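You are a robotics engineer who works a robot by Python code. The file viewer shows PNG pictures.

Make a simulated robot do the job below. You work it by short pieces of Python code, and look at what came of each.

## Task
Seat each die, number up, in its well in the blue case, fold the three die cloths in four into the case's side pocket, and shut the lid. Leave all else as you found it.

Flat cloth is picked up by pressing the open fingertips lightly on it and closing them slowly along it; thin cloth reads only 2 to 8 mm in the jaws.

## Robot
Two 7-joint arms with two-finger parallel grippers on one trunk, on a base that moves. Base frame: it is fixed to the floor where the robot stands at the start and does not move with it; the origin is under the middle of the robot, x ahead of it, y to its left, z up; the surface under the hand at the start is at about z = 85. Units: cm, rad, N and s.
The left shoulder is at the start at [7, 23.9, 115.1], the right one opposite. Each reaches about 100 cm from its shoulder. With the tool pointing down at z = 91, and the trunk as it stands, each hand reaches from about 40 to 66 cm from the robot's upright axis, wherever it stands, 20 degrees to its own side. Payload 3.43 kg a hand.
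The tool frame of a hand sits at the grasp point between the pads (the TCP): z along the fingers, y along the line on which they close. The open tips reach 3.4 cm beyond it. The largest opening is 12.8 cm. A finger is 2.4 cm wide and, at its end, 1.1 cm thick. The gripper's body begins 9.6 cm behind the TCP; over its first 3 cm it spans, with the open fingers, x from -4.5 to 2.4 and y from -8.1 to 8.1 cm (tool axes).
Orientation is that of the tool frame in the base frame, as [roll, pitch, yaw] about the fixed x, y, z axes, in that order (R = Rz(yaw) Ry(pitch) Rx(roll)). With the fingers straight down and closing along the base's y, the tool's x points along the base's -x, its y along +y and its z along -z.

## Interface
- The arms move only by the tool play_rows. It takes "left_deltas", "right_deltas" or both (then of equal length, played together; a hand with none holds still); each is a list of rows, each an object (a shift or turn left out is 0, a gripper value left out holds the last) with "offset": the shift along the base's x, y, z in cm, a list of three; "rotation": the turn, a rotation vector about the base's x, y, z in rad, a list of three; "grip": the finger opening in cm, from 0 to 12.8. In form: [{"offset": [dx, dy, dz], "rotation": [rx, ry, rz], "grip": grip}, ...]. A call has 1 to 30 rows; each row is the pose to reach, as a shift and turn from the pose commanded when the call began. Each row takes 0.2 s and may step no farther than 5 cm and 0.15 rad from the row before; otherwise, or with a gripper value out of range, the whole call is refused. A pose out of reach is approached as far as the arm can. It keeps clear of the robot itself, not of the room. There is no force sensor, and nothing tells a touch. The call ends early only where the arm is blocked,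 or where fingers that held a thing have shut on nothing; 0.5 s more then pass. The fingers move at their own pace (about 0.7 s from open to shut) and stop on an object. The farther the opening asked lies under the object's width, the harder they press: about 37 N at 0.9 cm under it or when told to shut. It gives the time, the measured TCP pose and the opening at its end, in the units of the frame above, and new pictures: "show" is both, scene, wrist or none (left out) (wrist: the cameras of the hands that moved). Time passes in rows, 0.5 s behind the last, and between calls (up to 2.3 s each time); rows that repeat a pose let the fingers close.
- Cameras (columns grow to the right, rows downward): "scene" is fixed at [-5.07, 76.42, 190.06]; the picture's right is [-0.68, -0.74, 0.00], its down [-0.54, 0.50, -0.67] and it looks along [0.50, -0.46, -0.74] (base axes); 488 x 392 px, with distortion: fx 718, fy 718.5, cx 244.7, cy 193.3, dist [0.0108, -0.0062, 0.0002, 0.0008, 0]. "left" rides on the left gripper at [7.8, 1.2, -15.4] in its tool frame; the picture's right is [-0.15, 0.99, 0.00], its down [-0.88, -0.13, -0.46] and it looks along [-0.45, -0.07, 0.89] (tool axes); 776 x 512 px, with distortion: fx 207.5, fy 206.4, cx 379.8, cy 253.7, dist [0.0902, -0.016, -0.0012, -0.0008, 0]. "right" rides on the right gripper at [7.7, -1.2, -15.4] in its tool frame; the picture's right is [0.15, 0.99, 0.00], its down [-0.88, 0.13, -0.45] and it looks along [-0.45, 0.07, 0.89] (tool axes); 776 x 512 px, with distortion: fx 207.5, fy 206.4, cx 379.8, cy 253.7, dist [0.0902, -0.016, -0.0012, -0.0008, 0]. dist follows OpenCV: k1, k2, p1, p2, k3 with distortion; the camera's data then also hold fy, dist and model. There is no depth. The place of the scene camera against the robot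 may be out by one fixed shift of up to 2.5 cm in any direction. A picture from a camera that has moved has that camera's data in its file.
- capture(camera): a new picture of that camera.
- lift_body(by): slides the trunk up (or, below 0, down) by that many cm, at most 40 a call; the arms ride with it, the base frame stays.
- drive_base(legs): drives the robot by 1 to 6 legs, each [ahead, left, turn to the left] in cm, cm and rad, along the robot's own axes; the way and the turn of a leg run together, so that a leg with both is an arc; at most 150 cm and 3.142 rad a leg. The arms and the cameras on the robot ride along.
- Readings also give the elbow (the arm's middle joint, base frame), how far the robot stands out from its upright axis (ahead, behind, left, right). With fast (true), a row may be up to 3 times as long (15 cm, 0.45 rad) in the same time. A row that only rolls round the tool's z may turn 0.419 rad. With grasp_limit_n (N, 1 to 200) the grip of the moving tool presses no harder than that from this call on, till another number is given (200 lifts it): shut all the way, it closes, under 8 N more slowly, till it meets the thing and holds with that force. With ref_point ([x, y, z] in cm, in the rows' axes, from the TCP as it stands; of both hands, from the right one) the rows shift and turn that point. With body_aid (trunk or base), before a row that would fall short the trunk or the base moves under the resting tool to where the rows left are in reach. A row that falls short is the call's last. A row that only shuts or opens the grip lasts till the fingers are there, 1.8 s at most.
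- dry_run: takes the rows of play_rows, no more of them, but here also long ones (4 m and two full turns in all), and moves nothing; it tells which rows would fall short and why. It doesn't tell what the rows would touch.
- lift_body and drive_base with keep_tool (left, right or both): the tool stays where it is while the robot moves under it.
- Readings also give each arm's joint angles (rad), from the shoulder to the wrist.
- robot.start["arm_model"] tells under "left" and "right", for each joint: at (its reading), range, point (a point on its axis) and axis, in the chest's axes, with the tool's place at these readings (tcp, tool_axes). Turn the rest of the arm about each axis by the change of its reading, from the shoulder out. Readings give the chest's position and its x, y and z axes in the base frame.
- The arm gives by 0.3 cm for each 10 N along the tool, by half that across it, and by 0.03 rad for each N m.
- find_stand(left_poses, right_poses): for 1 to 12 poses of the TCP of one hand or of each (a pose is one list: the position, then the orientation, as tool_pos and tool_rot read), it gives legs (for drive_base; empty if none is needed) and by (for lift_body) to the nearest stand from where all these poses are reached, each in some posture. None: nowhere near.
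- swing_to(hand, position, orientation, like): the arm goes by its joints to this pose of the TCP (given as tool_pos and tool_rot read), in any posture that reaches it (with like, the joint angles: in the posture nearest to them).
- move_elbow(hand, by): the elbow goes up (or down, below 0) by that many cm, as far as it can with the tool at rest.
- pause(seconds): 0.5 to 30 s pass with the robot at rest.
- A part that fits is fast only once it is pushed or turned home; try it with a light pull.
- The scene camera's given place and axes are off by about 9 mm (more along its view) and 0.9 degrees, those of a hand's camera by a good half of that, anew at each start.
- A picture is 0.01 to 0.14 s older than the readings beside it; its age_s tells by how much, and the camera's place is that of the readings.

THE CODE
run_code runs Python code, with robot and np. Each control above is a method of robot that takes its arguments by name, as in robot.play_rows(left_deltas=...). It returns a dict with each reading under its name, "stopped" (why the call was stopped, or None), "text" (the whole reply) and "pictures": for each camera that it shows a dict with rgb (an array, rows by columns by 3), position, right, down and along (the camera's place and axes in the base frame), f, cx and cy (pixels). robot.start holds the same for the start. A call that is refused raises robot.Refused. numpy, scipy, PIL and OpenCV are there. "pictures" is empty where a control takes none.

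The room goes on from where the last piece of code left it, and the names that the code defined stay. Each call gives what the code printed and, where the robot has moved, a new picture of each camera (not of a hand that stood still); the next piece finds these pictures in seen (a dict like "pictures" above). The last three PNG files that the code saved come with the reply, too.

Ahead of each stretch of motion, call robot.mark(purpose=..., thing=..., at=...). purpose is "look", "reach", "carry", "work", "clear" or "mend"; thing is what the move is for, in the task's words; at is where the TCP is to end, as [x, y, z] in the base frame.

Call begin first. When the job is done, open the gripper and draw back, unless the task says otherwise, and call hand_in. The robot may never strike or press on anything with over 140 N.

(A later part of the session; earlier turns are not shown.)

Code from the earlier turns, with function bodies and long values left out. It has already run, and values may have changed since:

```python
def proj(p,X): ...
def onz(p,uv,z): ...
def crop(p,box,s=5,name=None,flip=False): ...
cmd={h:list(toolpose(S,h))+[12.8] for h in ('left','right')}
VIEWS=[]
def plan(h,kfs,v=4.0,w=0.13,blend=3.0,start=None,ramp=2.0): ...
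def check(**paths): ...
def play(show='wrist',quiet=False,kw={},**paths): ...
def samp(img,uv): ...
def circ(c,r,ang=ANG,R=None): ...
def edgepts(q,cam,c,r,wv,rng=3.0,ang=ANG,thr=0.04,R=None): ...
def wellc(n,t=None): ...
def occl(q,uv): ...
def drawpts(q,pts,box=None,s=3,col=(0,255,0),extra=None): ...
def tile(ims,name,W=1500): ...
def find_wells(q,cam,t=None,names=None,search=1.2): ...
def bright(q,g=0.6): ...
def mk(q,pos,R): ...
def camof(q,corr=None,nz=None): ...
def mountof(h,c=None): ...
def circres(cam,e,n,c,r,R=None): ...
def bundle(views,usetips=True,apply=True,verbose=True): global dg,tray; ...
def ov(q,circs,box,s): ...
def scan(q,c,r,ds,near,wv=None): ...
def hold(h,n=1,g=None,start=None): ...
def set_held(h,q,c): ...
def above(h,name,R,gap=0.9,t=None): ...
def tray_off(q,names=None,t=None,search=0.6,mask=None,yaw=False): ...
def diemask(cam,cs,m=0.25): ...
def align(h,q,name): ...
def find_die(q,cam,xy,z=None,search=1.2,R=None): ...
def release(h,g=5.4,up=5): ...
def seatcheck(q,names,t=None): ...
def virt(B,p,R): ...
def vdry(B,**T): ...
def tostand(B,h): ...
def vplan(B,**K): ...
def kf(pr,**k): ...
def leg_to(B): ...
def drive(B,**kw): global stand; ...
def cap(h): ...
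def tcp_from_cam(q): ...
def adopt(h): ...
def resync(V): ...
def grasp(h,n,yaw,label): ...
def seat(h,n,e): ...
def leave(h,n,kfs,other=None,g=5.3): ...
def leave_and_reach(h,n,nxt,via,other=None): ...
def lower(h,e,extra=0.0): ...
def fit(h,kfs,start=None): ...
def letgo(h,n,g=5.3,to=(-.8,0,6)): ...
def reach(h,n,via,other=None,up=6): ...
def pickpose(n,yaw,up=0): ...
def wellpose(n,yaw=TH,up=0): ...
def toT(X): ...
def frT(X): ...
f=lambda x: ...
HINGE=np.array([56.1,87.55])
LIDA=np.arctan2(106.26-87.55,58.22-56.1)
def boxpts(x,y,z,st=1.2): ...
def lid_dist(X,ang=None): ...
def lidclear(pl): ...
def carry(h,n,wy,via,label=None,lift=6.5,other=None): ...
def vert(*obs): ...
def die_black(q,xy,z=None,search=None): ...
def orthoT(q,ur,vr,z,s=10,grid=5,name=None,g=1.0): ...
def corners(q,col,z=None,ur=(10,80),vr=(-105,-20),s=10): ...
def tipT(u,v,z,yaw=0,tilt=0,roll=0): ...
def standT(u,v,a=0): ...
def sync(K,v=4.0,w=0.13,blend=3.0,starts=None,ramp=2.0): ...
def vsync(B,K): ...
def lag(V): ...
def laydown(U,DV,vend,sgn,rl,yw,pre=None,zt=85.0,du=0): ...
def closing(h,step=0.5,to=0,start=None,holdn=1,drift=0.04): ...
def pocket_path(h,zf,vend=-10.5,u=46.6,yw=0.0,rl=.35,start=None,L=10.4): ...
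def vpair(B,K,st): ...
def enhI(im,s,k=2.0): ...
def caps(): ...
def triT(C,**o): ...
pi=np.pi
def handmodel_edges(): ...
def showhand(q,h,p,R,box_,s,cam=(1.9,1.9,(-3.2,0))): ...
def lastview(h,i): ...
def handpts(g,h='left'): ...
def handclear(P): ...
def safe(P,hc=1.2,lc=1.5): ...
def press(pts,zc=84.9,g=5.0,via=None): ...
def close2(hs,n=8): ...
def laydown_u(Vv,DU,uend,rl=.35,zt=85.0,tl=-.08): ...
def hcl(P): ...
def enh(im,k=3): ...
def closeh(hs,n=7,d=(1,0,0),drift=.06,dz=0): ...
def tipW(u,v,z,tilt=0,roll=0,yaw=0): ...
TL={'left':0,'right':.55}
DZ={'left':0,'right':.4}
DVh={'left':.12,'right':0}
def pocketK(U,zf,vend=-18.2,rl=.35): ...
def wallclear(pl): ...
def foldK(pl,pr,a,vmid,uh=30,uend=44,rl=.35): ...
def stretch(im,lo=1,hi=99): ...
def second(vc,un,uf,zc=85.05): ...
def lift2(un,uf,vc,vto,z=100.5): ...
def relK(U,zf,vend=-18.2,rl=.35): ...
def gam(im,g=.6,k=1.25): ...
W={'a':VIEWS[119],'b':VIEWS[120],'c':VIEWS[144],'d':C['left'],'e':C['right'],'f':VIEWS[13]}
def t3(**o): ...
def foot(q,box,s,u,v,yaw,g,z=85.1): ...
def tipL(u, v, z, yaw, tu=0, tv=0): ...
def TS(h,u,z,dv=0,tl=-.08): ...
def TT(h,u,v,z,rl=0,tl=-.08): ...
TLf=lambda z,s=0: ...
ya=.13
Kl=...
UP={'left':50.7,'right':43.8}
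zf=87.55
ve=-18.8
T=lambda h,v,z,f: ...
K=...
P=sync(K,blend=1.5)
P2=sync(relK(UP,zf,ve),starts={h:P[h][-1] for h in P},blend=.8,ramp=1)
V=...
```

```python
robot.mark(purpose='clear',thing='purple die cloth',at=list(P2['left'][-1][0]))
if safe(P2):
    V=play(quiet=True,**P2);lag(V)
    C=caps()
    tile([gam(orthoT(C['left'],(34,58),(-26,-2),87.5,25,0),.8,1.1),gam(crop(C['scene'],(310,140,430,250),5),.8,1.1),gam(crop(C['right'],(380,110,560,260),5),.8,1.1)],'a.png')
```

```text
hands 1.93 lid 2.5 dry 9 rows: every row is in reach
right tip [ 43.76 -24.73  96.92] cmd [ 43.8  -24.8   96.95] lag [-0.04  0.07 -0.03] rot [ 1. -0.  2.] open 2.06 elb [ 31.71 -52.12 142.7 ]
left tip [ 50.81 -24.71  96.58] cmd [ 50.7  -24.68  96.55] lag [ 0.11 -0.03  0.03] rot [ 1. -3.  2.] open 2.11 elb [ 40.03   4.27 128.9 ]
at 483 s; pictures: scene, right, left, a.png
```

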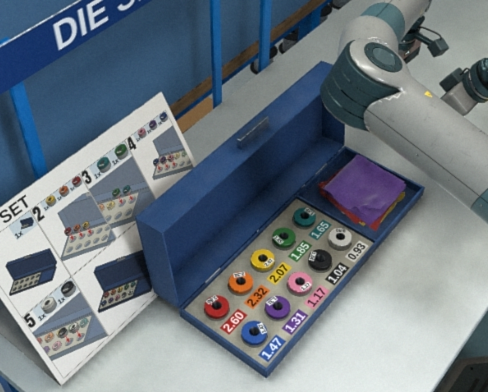

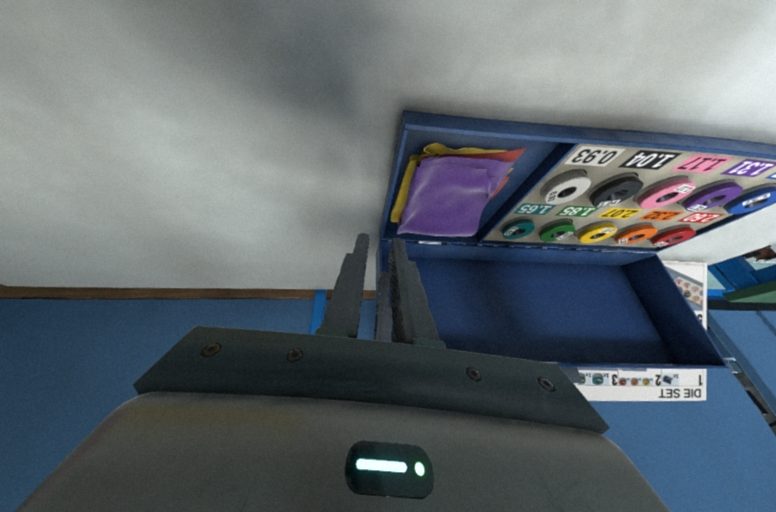

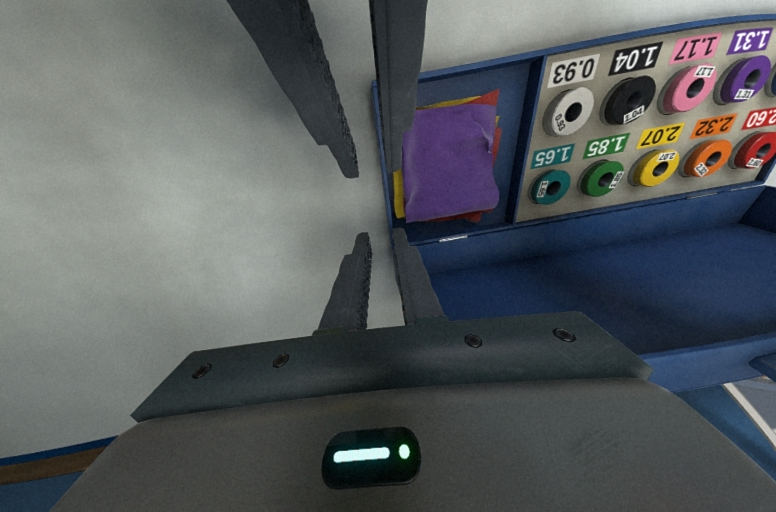

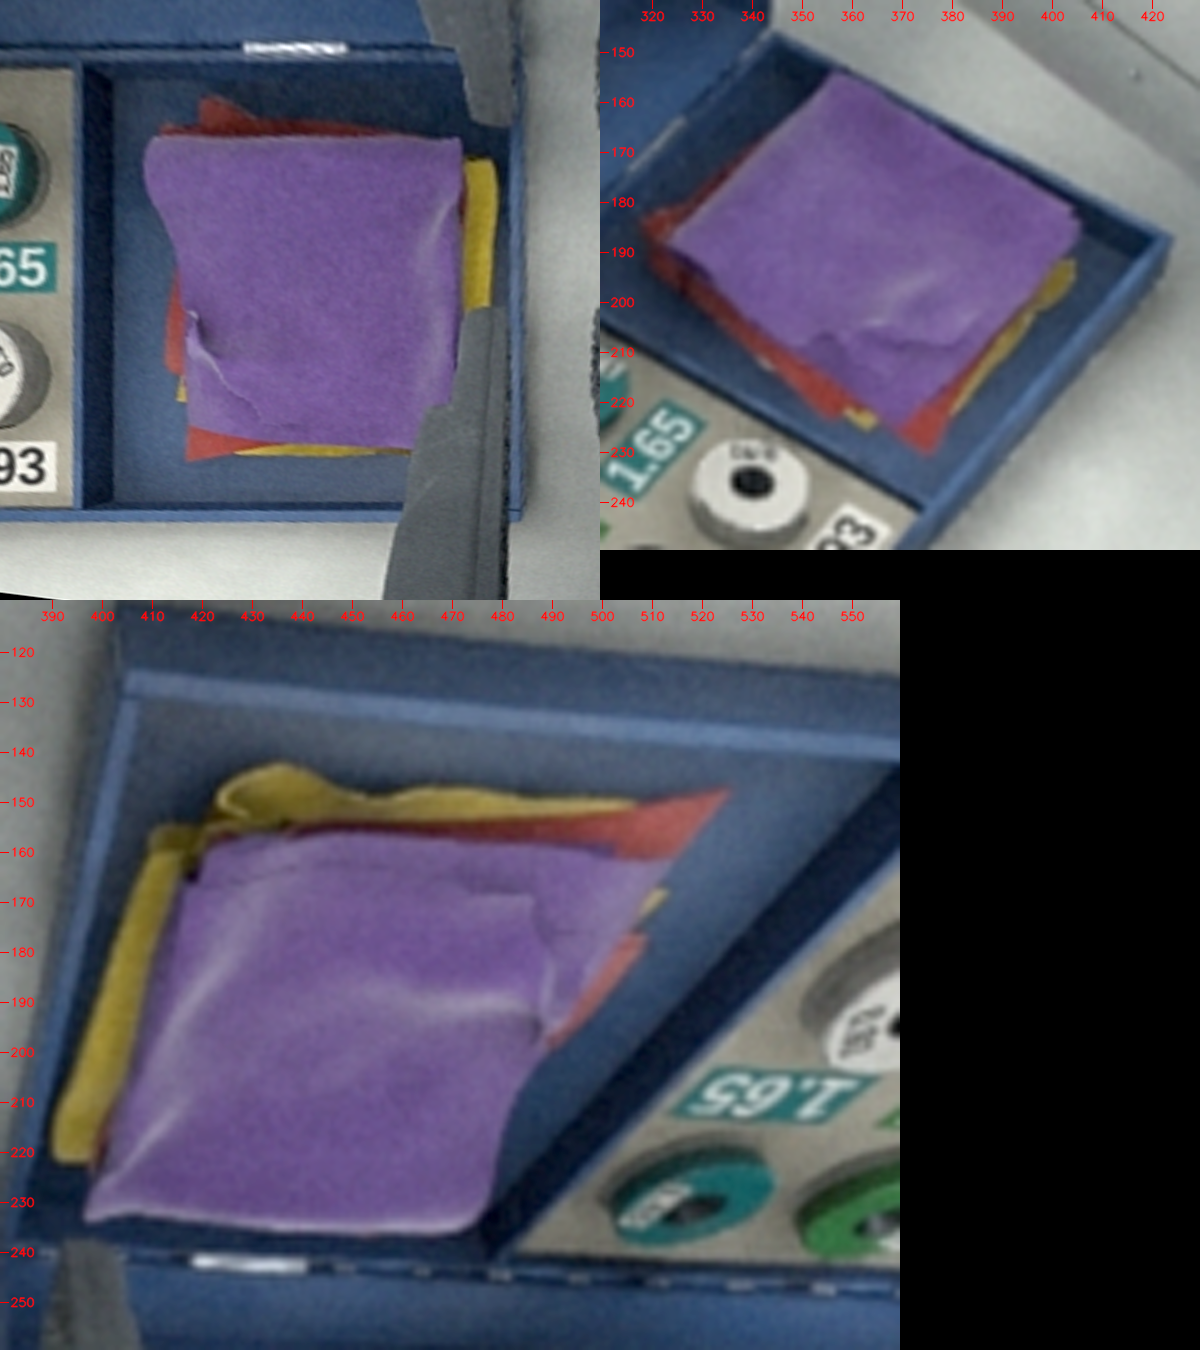

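```python
W['u']=C['left'];W['v']=C['right'];W['s']=C['scene']
print('far right',t3(v=(397,233),s=(356.5,154)),'near right',t3(v=(417,165.5),s=(405,182)),'far left',t3(v=(475,234),s=(323,188)))
Xh=frT([60,3,107]);res=[]
for q in VIEWS:
    if q['h']=='scene': continue
    c=camof(q);uv=np.ravel(proj(c,Xh));d=np.linalg.norm(c['position']-Xh)
    dz=(Xh-c['position'])@c['along']
    if dz>.45*d and 20<uv[0]<756 and 10<uv[1]<500:
        if q['rgb'][int(uv[1]),int(uv[0])].std()>0 and (uv[1]<310 or uv[0]>640 or uv[0]<130 or (uv[0]>590 and uv[1]<400)): res.append((round(d,1),q['id'],q['h'],uv.round(),toT(c['position'])))
for r in sorted(res,key=lambda x:x[0])[:25]: print(r)
crop(C['scene'],(220,100,290,165),12,'a.png')
```

```text
far right (array([ 51.99, -20.78,  89.04]), [array([-0.1,  0.1]), array([0. , 0.1])]) near right (array([ 40.65, -20.81,  88.37]), [array([ 0.4, -1. ]), array([-0.3, -0.4])]) far left (array([51.79, -8.52, 88.9 ]), [array([-1. ,  1.6]), array([0.5, 1.3])])
(np.float64(32.4), 2, 'left', array([246., 297.]), array([ 48.5 ,  23.92, 128.86]))
(np.float64(33.6), 82, 'left', array([756., 395.]), array([ 39.69, -22.61, 114.84]))
(np.float64(38.7), 12, 'left', array([ 90., 452.]), array([ 24.87,  17.3 , 114.7 ]))
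(np.float64(39.2), 1, 'right', array([541., 303.]), array([ 39.65, -19.91, 131.41]))
(np.float64(51.0), 60, 'left', array([686., 463.]), array([ 17.05, -21.98, 118.43]))
(np.float64(54.6), 159, 'right', array([598., 375.]), array([ 23.32, -37.18, 112.01]))
(np.float64(54.6), 162, 'right', array([598., 374.]), array([ 23.31, -37.19, 111.99]))
(np.float64(59.7), 88, 'left', array([602., 288.]), array([ 26.5 , -35.11, 138.44]))
(np.float64(59.7), 91, 'left', array([603., 288.]), array([ 26.5 , -35.08, 138.42]))
(np.float64(63.6), 99, 'right', array([532., 304.]), array([ 10.96, -37.45, 104.5 ]))
(np.float64(69.8), 145, 'right', array([748., 387.]), array([ 26.47, -58.24, 105.98]))
(np.float64(79.7), 104, 'right', array([680., 489.]), array([ 11.92, -60.46, 102.88]))
at 483 s; pictures: a.png
```

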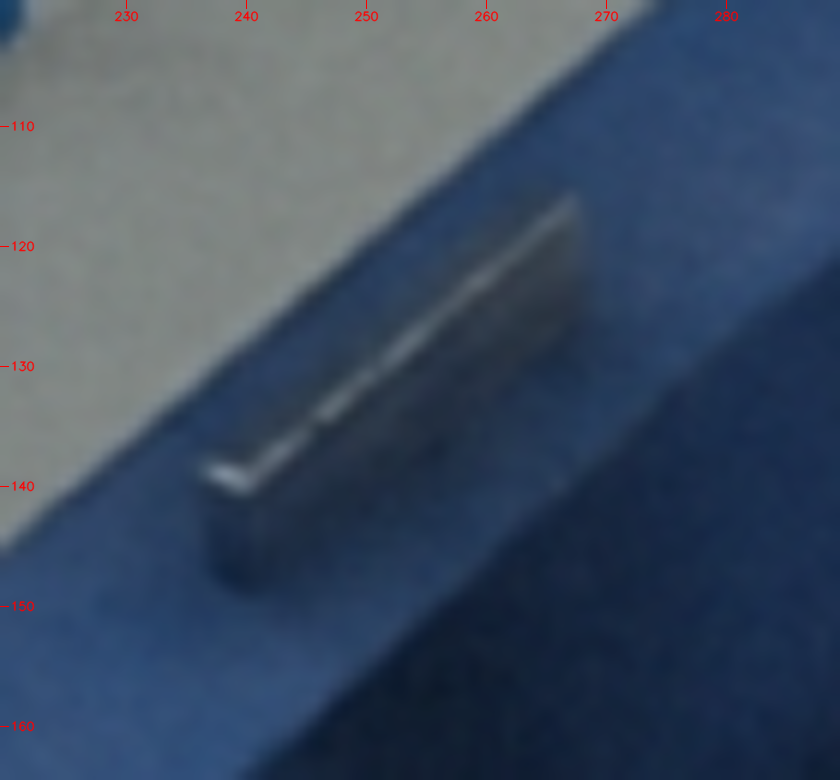

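```python
tile([gam(crop(VIEWS[2],(200,265,290,325),8),.7,1.2),gam(crop(VIEWS[1],(505,275,585,335),8),.7,1.2),gam(crop(VIEWS[159],(560,350,640,400),9),.7,1.2),gam(crop(VIEWS[82],(696,360,776,425),8),.7,1.2),gam(crop(VIEWS[12],(40,415,140,485),7),.7,1.2),gam(crop(VIEWS[99],(500,280,570,325),10),.7,1.2)],'a.png',1500)
```

```text
at 483 s; pictures: a.png
```

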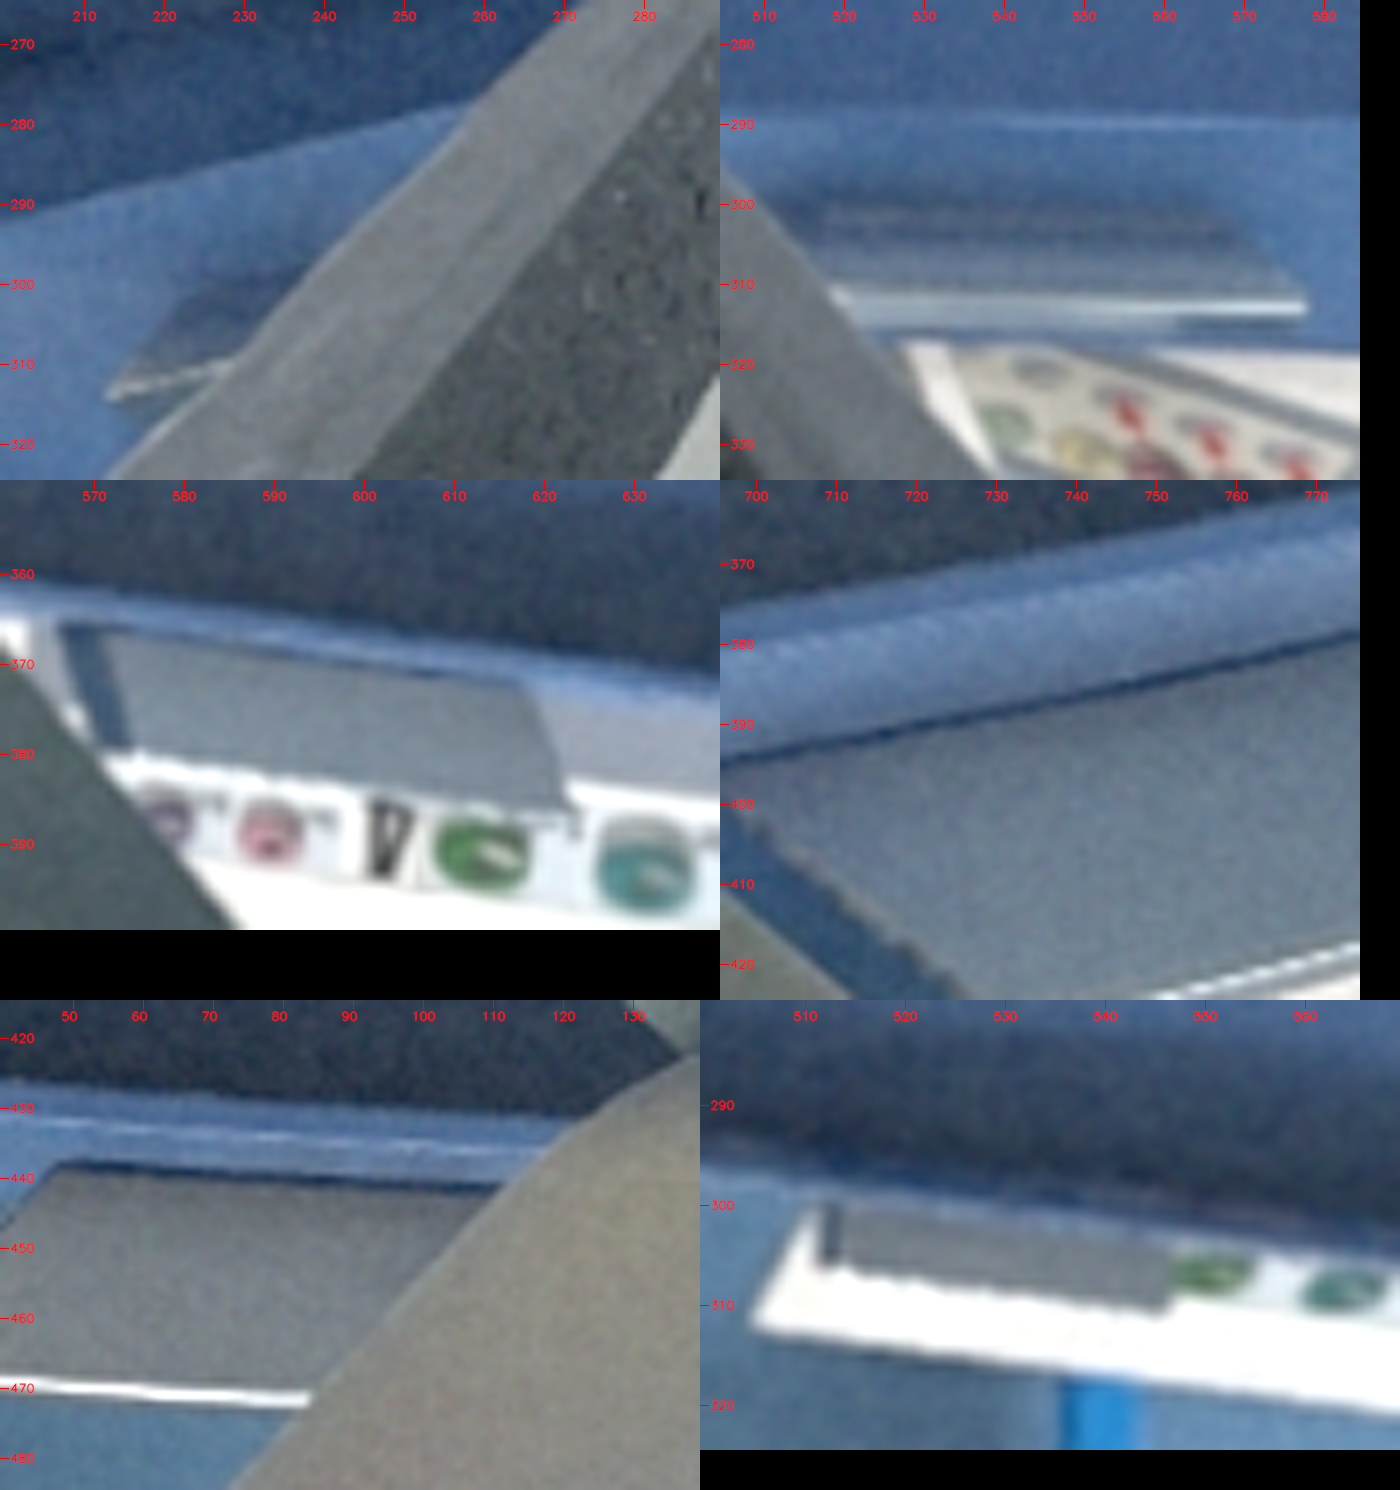

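```python
for k,i in dict(w2=2,w1=1,w159=159,w99=99,w12=12,w82=82).items(): W[k]=VIEWS[i]
print('top right',t3(w2=(212.5,314),w159=(574.5,380),w99=(513.5,306),s=(267.5,115.7)))
print('top left',t3(w1=(578,313),w159=(622.5,386),w99=(546.5,311),s=(240.5,140.3)))
print('base left',t3(w1=(566,299),w159=(618,372),w12=(48,438),s=(240.5,149)))
print('base right',t3(w2=(222,301),w159=(570.5,365.5),s=(267.5,126.5)))
print('top left back',t3(w1=(577,315.7),s=(236.3,138.3)))
```

```text
top right (array([ 60.53,  -0.91, 108.15]), [array([ 0.4, -0.2]), array([-0.4, -0.5]), array([-0.2,  0.6]), array([0.1, 0.4])])
top left (array([ 60.48,   6.9 , 108.17]), [array([-1.4, -1.1]), array([0.6, 0.5]), array([0.1, 0.2]), array([-0.6, -0.3])])
base left (array([ 58.53,   4.39, 106.82]), [array([-11.6,  -5.1]), array([-1.8,  2.5]), array([59.1,  6.7]), array([17.4, -6.2])])
base right (array([ 60.21,  -0.82, 106.15]), [array([1.6, 0. ]), array([ 0.5, -0.2]), array([ 0.8, -0.8])])
top left back (array([ 61.08,   7.08, 108.3 ]), [array([0. , 0.3]), array([0.1, 0.2])])
at 483 s; pictures: none, as the robot has not moved
```

```python
A0=LIDA;print(np.degrees(A0),HINGE)
def lidpose(a,v=3.0,l=20.45,m=2.35,d=.7,t0=-.03,t1=.85,back=0):
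    tl=t0+(t1-t0)*(a-A0)/(pi-A0)
    u=HINGE[0]+l*np.cos(a)+m*np.sin(a);z=HINGE[1]+l*np.sin(a)-m*np.cos(a)
    return tipT(u+(d-back)*np.sin(tl),v,z-(d-back)*np.cos(tl),0,tl)
for B in [(-7.7,-22.3),(-14,-8),(-14,0),(-16,-3),(-12,3)]:
    K={'left':[kf(tipT(48,2,112,0,0)),kf(lidpose(A0,back=5))]+[kf(lidpose(a)) for a in np.linspace(A0,pi,6)]+[kf(lidpose(pi,back=4)),kf(tipT(30,8,103,0,.3))]}
    print(B,end=' ');vsync(standT(*B),K)
```

```text
83.53547885906463 [56.1  87.55]
(-7.7, -22.3) dry 28 rows: left hand would fall short: row 19, 20, 21, 22, 23, 24, 25, 26, 27, 28 (row 19: joint 4 at its end (1 is at the shoulder); short by 2.8 cm and 0.07 rad; the last pose is in reach with the trunk moved by -10.0 cm; with body_aid the robot looks for a place from which the rows are in reach)
(-14, -8) dry 25 rows: left hand would fall short: row 18, 19, 20, 21, 22, 23 (row 18: joint 4 at its end (1 is at the shoulder); short by 2.9 cm and 0.07 rad; another posture of the arm reaches the last pose; with body_aid the robot looks for a place from which the rows are in reach)
(-14, 0) dry 25 rows: left hand would fall short: row 16, 17, 18, 19, 20, 21, 22, 23, 24, 25 (row 16: the arm would meet the other arm; short by 1.4 cm and 0.035 rad; another posture of the arm reaches the last pose; with body_aid the robot looks for a place from which the rows are in reach)
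(-16, -3) dry 25 rows: left hand would fall short: row 18, 19, 20, 21 (row 18: the arm would meet the other arm; short by 3.9 cm and 0.087 rad; another posture of the arm reaches the last pose; with body_aid the robot looks for a place from which the rows are in reach)
(-12, 3) dry 24 rows: left hand would fall short: row 14, 15, 16, 17, 18, 19, 20, 21, 22, 23, 24 (row 14: the arm would meet the other arm; short by 1.5 cm and 0.035 rad; the last pose is in reach with the trunk moved by -10.0 cm; with body_aid the robot looks for a place from which the rows are in reach)
at 483 s; pictures: scene
```

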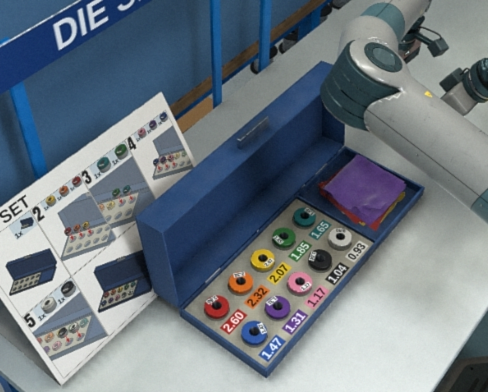

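```python
for B in [(-14,-4),(-14,0),(-16,-3),(-17,-8),(-13,3)]:
  for t1 in (.85,.7):
    Kl=[kf(tipT(48,B[1]+3,112,0,0)),kf(lidpose(A0,back=5))]+[kf(lidpose(a,t1=t1)) for a in np.linspace(A0,pi,6)]+[kf(lidpose(pi,back=4,t1=t1)),kf(tipT(33,8,103,0,.3))]
    r=kf(tipT(B[0]+45,B[1]-33,100,0,.1))
    print(B,t1,end=' ');vsync(standT(*B),{'left':Kl,'right':[r]*len(Kl)})
```

```text
(-14, -4) 0.85 dry 28 rows: left hand would fall short: row 22, 23, 24, 25 (row 22: joint 4 at its end (1 is at the shoulder); short by 3.5 cm and 0.105 rad; another posture of the arm reaches the last pose; with body_aid the robot looks for a place from which the rows are in reach)
(-14, -4) 0.7 dry 27 rows: left hand would fall short: row 23, 24 (row 23: joint 4 at its end (1 is at the shoulder); short by 3.6 cm and 0.017 rad; another posture of the arm reaches the last pose; with body_aid the robot looks for a place from which the rows are in reach)
(-14, 0) 0.85 dry 28 rows: left hand would fall short: row 23, 24 (row 23: joint 4 at its end (1 is at the shoulder); short by 3.1 cm and 0.035 rad; another posture of the arm reaches the last pose; with body_aid the robot looks for a place from which the rows are in reach)
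(-14, 0) 0.7 dry 27 rows: every row is in reach
(-16, -3) 0.85 dry 28 rows: left hand would fall short: row 22, 23, 24 (row 22: joint 4 at its end (1 is at the shoulder); short by 0.3 cm and 0.017 rad; another posture of the arm reaches the last pose; with body_aid the robot looks for a place from which the rows are in reach)
(-16, -3) 0.7 dry 27 rows: every row is in reach
(-17, -8) 0.85 dry 29 rows: left hand would fall short: row 23, 24, 25 (row 23: joint 4 at its end (1 is at the shoulder); short by 2.9 cm and 0.07 rad; another posture of the arm reaches the last pose; with body_aid the robot looks for a place from which the rows are in reach)
(-17, -8) 0.7 dry 27 rows: left hand would fall short: row 23 (row 23: joint 4 at its end (1 is at the shoulder); short by 2.4 cm and 0.0 rad; another posture of the arm reaches the last pose; with body_aid the robot looks for a place from which the rows are in reach)
(-13, 3) 0.85 dry 28 rows: every row is in reach
(-13, 3) 0.7 dry 27 rows: every row is in reach
at 483 s; pictures: scene
```

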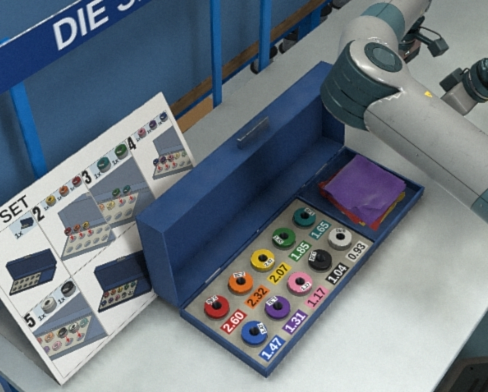

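```python
B=(-15,2.5)
Kl=[kf(tipT(48,B[1]+3,112,0,0)),kf(lidpose(A0,back=5))]+[kf(lidpose(a,t1=.8)) for a in np.linspace(A0,pi,6)]+[kf(lidpose(pi,back=4,t1=.8)),kf(tipT(33,8,103,0,.3))]
if vsync(standT(*B),{'left':Kl,'right':[kf(tipT(B[0]+45,B[1]-33,100,0,.1))]*len(Kl)}):
    robot.mark(purpose='reach',thing='lid',at=list(lidpose(A0)[0]))
    drive(standT(*B))
    V={h:cap(h) for h in('left','right')};resync(V);lag(V)
```

```text
dry 28 rows: every row is in reach
left [43.01  5.96 99.95] err [ 0.15 -0.53  0.02] [ 2. -3. -0.] open 2.11 q [ 1.92  0.14 -1.82  1.57 -1.25  1.48 -1.78] elb [28.0, 33.4, 128.9]
right [34.31  4.74 99.88] err [ 0.02 -0.37  0.05] [ 1. -1.  0.] open 2.06 q [ 2.32  0.19 -2.18  2.37 -1.94  0.97 -0.86] elb [28.2, -23.6, 142.7]
t 485.5 base [-15.23, 0.29, 0.145] chest [-14.72, 0.0, 115.18] stopped None
left [42.95  5.96 99.95] [43.01  5.96 99.95]
right [34.3   4.68 99.81] [34.31  4.74 99.88]
left tip [43.37  0.06 96.57] cmd [43.37  0.06 96.57] lag [0. 0. 0.] rot [0. 0. 0.] open 2.11 elb [ 32.53  29.01 128.9 ]
right tip [36.39  0.   96.93] cmd [36.39  0.   96.93] lag [0. 0. 0.] rot [0. 0. 0.] open 2.06 elb [ 24.5  -27.42 142.7 ]
at 486 s; pictures: scene, right, left
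```

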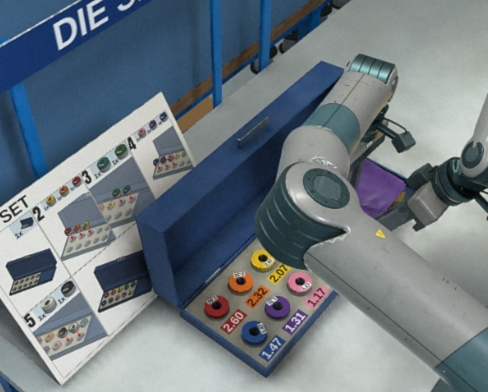

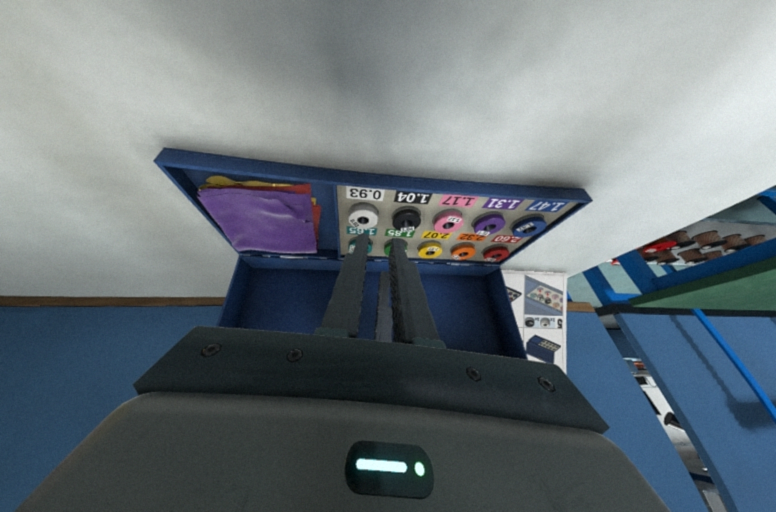

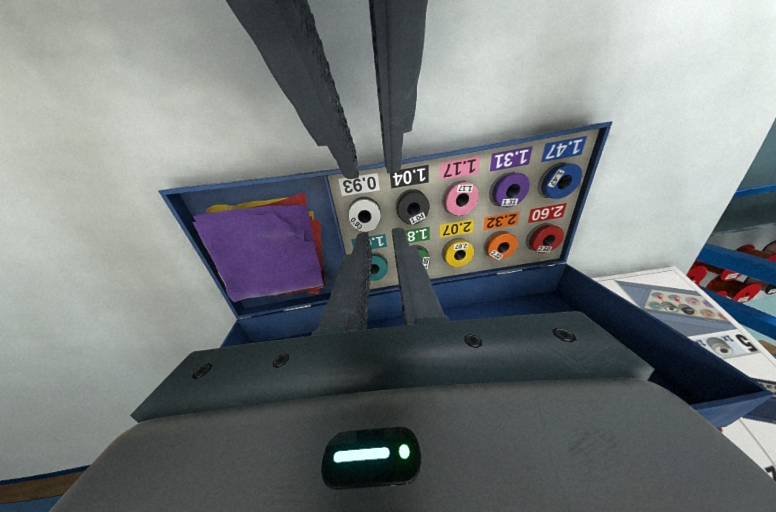

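```python
K={'left':[kf(tipT(47,1,103,0,0),g=5),kf(tipT(53,2.5,112.5,0,0),g=10),kf(lidpose(A0,back=4.2),v=2.5)],
   'right':[kf(tipT(33,-12,99,0,.45),g=3),kf(tipT(30.5,-25,101,0,.3),g=6),kf(tipT(30,-32,101.5,0,.25))]}
P=sync(K);print(hcl(P))
if safe(P):
    V=play(quiet=True,**P);lag(V)
    C=caps()
    tile([gam(crop(C['left'],(280,170,480,290),6),.7,1.2),gam(crop(C['scene'],(200,70,320,170),6),.7,1.1)],'a.png',2000)
```

```text
[ 2.4  3.9  6.7 10.1 13.3 17.3 21.7 26.  29.1 31.9 34.1 34.8]
hands 2.44 lid 4.9 dry 12 rows: every row is in reach
right tip [ 29.96 -32.06 101.52] cmd [ 30.  -32.  101.5] lag [-0.04 -0.06  0.02] rot [-2.  0.  3.] open 5.98 elb [  5.31 -60.6  127.7 ]
left tip [ 61.1    2.86 111.17] cmd [ 60.84   3.   111.1 ] lag [ 0.26 -0.14  0.07] rot [-4. -0. -3.] open 9.98 elb [ 30.94  13.98 128.4 ]
at 489 s; pictures: scene, right, left, a.png
```

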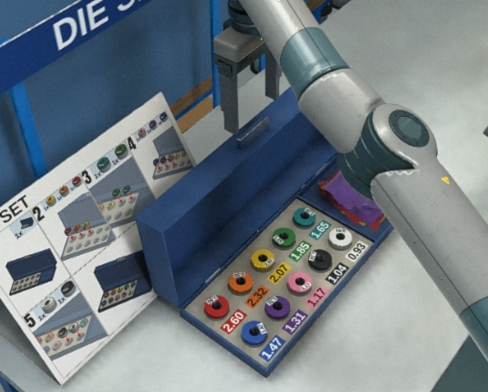

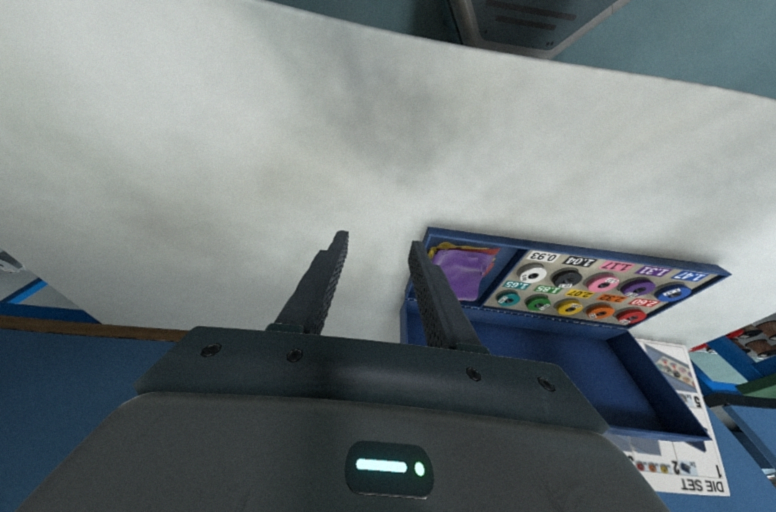

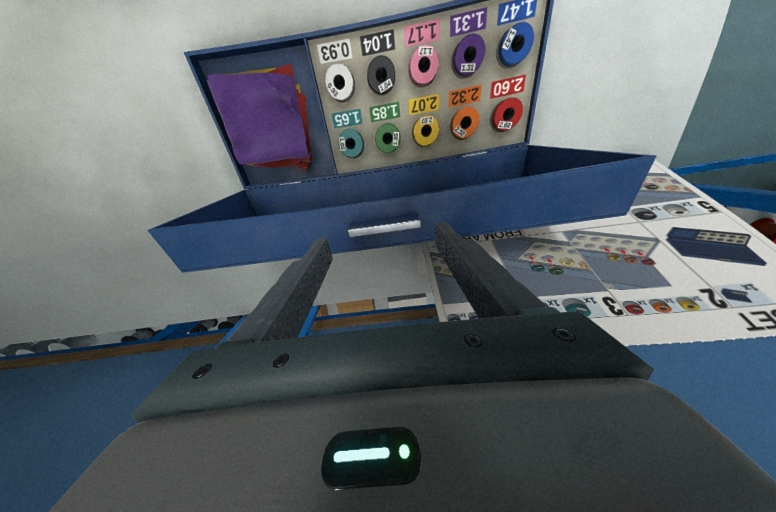

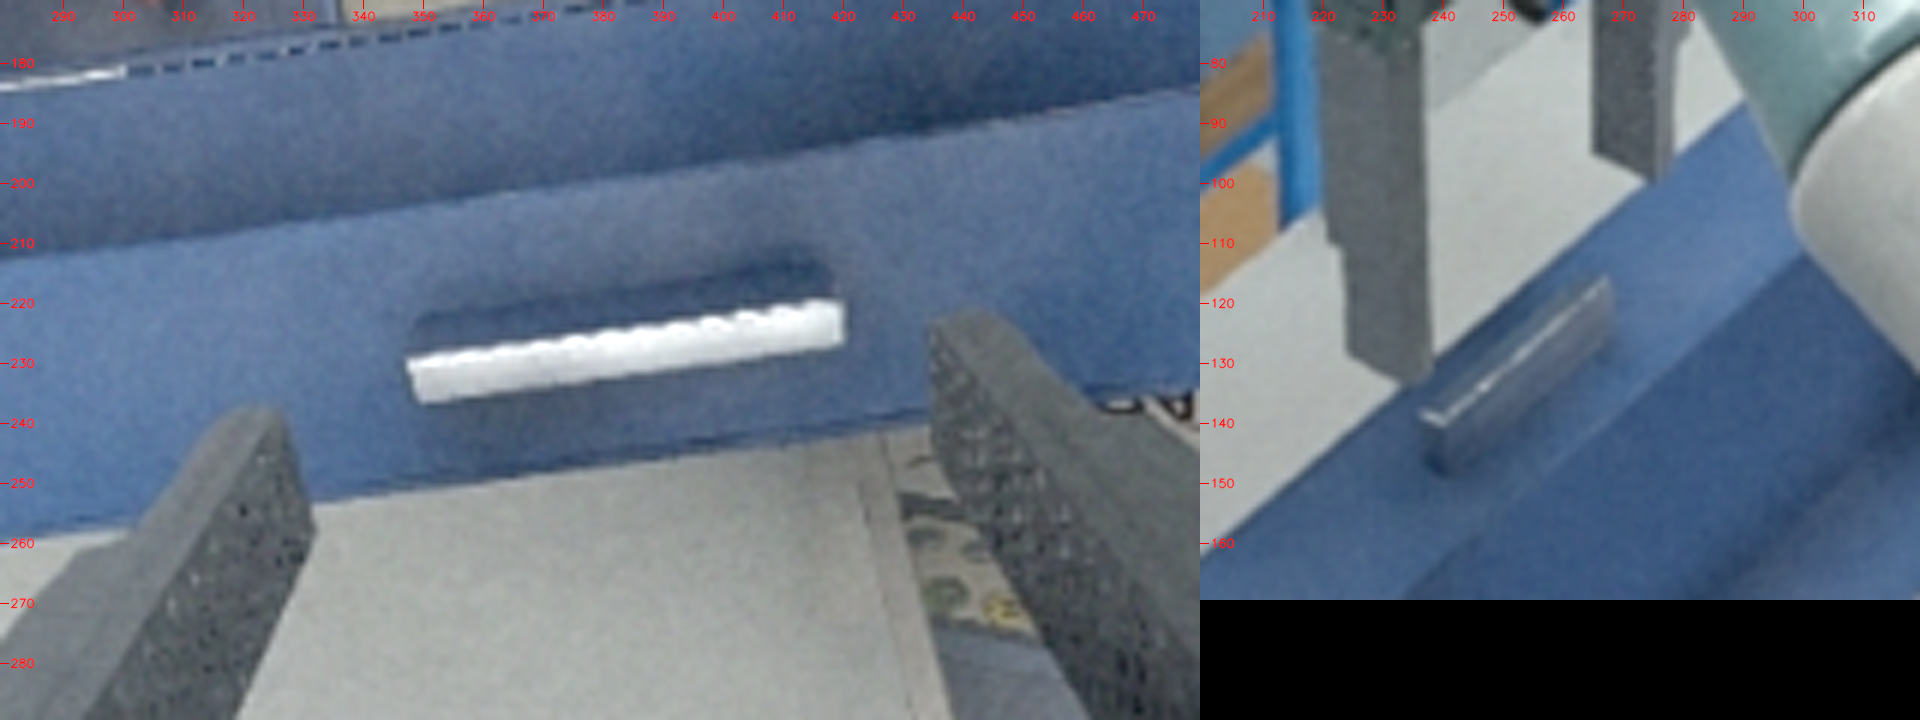

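```python
W['x']=C['left'];W['s']=C['scene']
print('top right',t3(x=(347.3,229.5),w2=(212.5,314),w159=(574.5,380),s=(267.5,115.7)))
print('top left',t3(x=(419.5,219.3),w1=(578,313),w159=(622.5,386),s=(240.5,140.3)))
c=camof(C['left'])
print([toT(np.ravel(onz(c,np.array(uv,float),z))) for uv,z in [((347.3,229.5),108.2),((419.5,219.3),108.2),((349,237),108.1),((420.2,226.3),108.1),((147.5,230),106.3),((655.5,156),106.3)]])
tile([gam(orthoT(C['left'],(35,58),(-25,31),87.3,27,0),.8,1.15)],'a.png',2000)
```

```text
top right (array([ 60.47,  -0.83, 108.24]), [array([-0.7,  1. ]), array([ 0.2, -0.2]), array([0.6, 0.2]), array([0.1, 0.4])])
top left (array([ 60.44,   6.94, 108.19]), [array([-0.7,  0.8]), array([-0.8, -1.2]), array([1.2, 0.8]), array([-0.6, -0.2])])
[array([ 60.38,  -0.74, 108.2 ]), array([ 60.35,   7.02, 108.2 ]), array([ 61.29,  -0.76, 108.1 ]), array([ 61.16,   7.06, 108.1 ]), array([ 58.19, -22.8 , 106.3 ]), array([ 58.25,  29.07, 106.3 ])]
at 489 s; pictures: a.png
```

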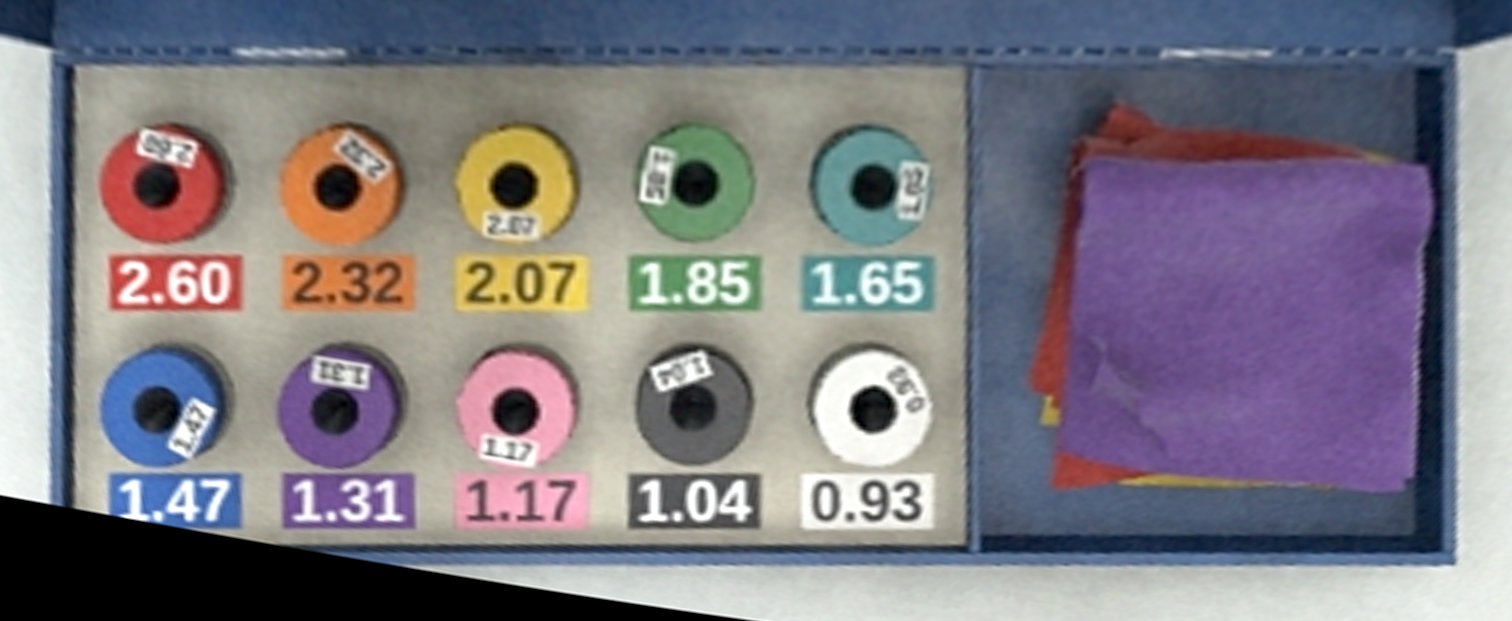

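```python
def LP(a,back=0,t1=.8):
    p,R=lidpose(a,v=3.14,t1=t1,back=back);f=(pi-a)/(pi-A0)
    return p-frT([.26*f,-.14*f-.05*(1-f),.07*f]),R
P={'left':plan('left',[kf(LP(A0),g=8.9,v=1.5)],ramp=1)}
P['left']+=[(P['left'][-1][0],P['left'][-1][1],0.0)]
robot.mark(purpose='reach',thing='lid',at=list(LP(A0)[0]))
if check(**P):
    V=play(quiet=True,kw=dict(grasp_limit_n=15),**P);lag(V)
    C=caps()
    tile([gam(crop(C['left'],(280,170,480,290),6),.7,1.2),gam(crop(C['scene'],(200,70,320,170),6),.7,1.1)],'a.png',2000)
```

```text
dry 5 rows: every row is in reach
left tip [ 60.55   3.13 106.82] cmd [ 60.46   3.28 106.84] lag [ 0.09 -0.15 -0.02] rot [ 1. -2. -2.] open 7.99 elb [ 32.57  21.02 128.2 ]
at 490 s; pictures: scene, left, a.png
```

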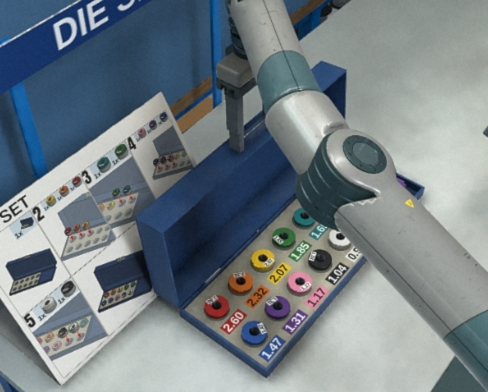

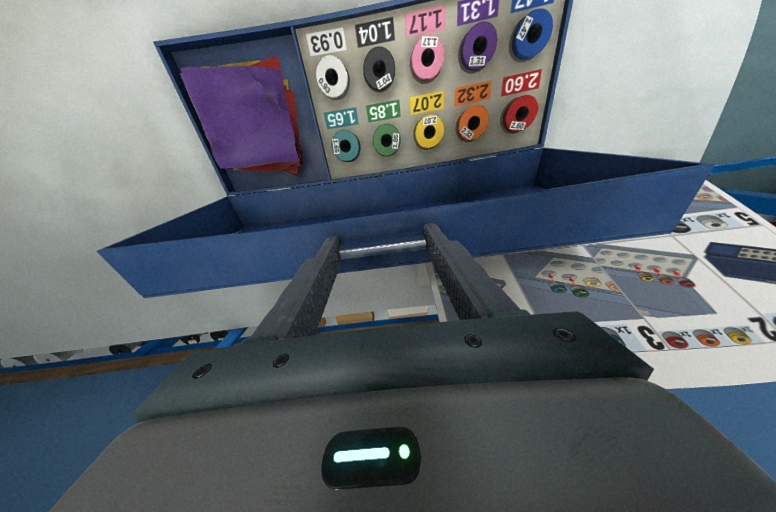

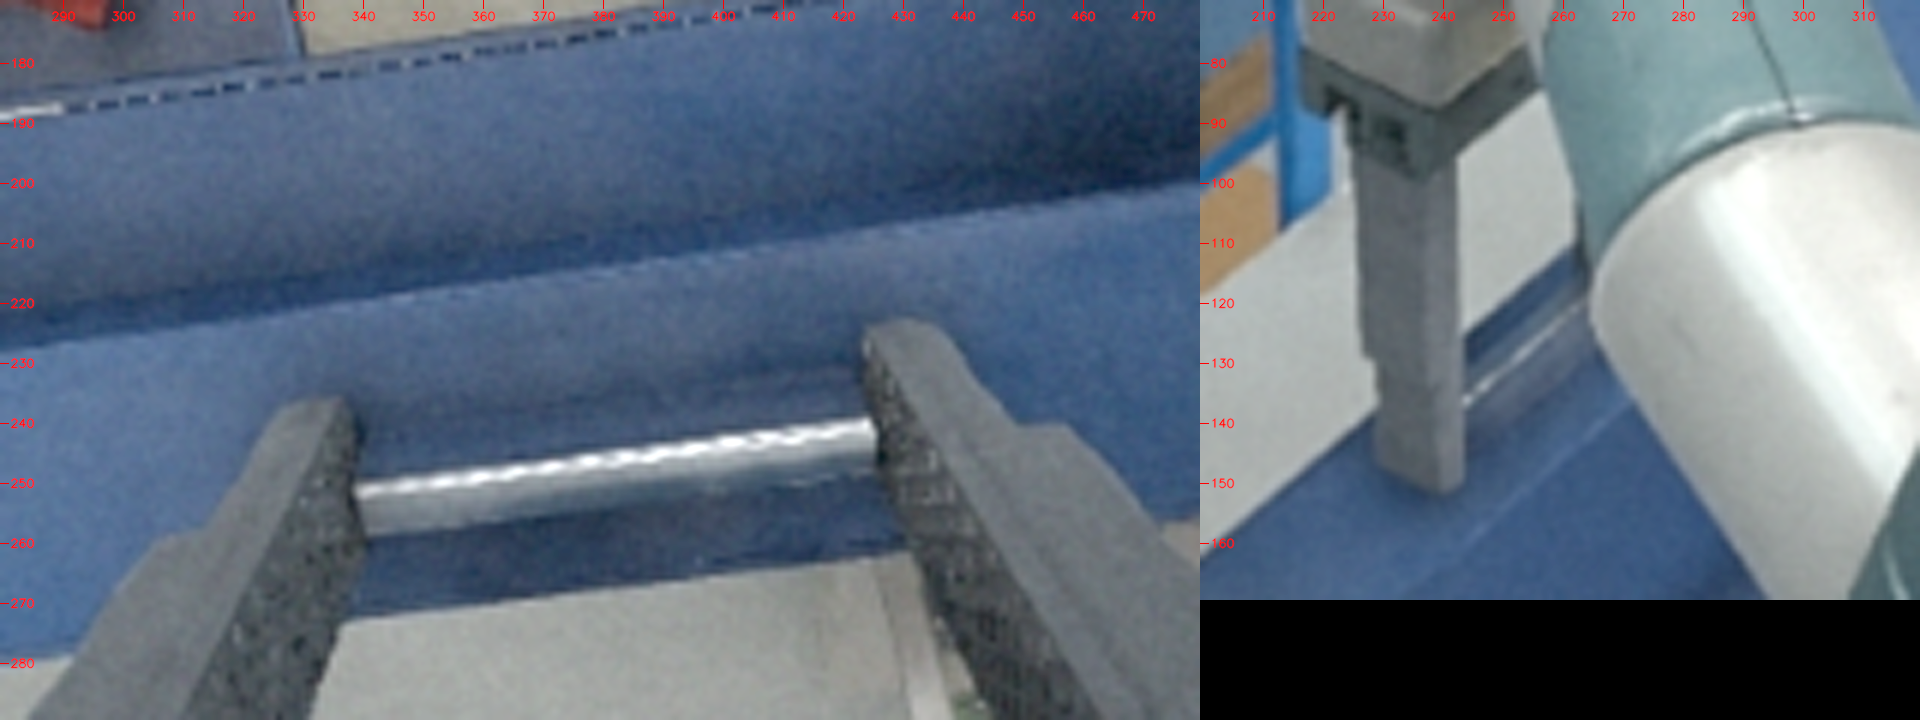

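```python
N=22;t=np.arange(1,N+1)/N;f=.5-.5*np.cos(pi*t);f=.6*f+.4*t
aE=np.radians(174)
P={'left':[LP(A0+(aE-A0)*x)+(0.0,) for x in f]}
robot.mark(purpose='work',thing='lid',at=list(LP(pi)[0]))
print(hcl({'right':[tuple(cmd['right'])],**P}).min())
if check(**P):
    V=play(quiet=True,**P);lag(V)
    C=caps()
    tile([gam(crop(C['left'],(280,170,480,290),5),.7,1.2),gam(crop(C['right'],(400,200,740,340),3),.7,1.2)],'a.png',2100)
```

```text
18.8
dry 22 rows: every row is in reach
left tip [36.45  3.19 91.53] cmd [36.47  3.2  91.51] lag [-0.02 -0.01  0.03] rot [-0. -6.  0.] open 7.99 elb [ 32.57  27.89 129.1 ]
at 495 s; pictures: scene, left
```

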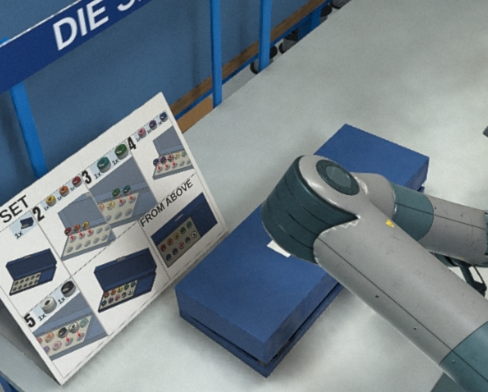

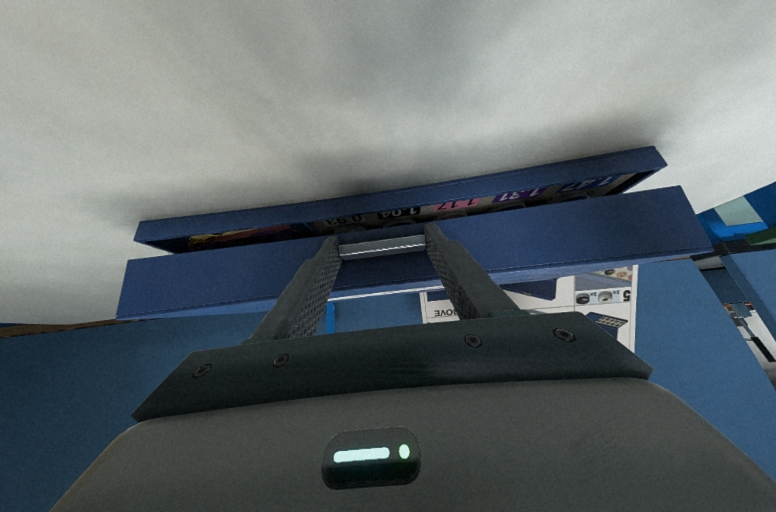

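```python
P={'left':[LP(np.radians(a))+(0.0,) for a in (175,176.5,178,179.2,180,180.4)]}
if check(**P):
    V=play(quiet=True,**P);lag(V)
    C=caps()
    tile([gam(crop(C['left'],(90,130,730,340),3),.7,1.3),gam(crop(C['right'],(400,200,740,340),3),.7,1.3),gam(crop(C['scene'],(165,270,345,385),4),.7,1.3)],'a.png',2000)
```

```text
dry 6 rows: every row is in reach
left tip [36.1   3.17 89.42] cmd [36.14  3.19 89.27] lag [-0.04 -0.02  0.15] rot [-1.  3.  0.] open 7.99 elb [ 33.3   25.97 127.  ]
at 497 s; pictures: scene, left, a.png
```

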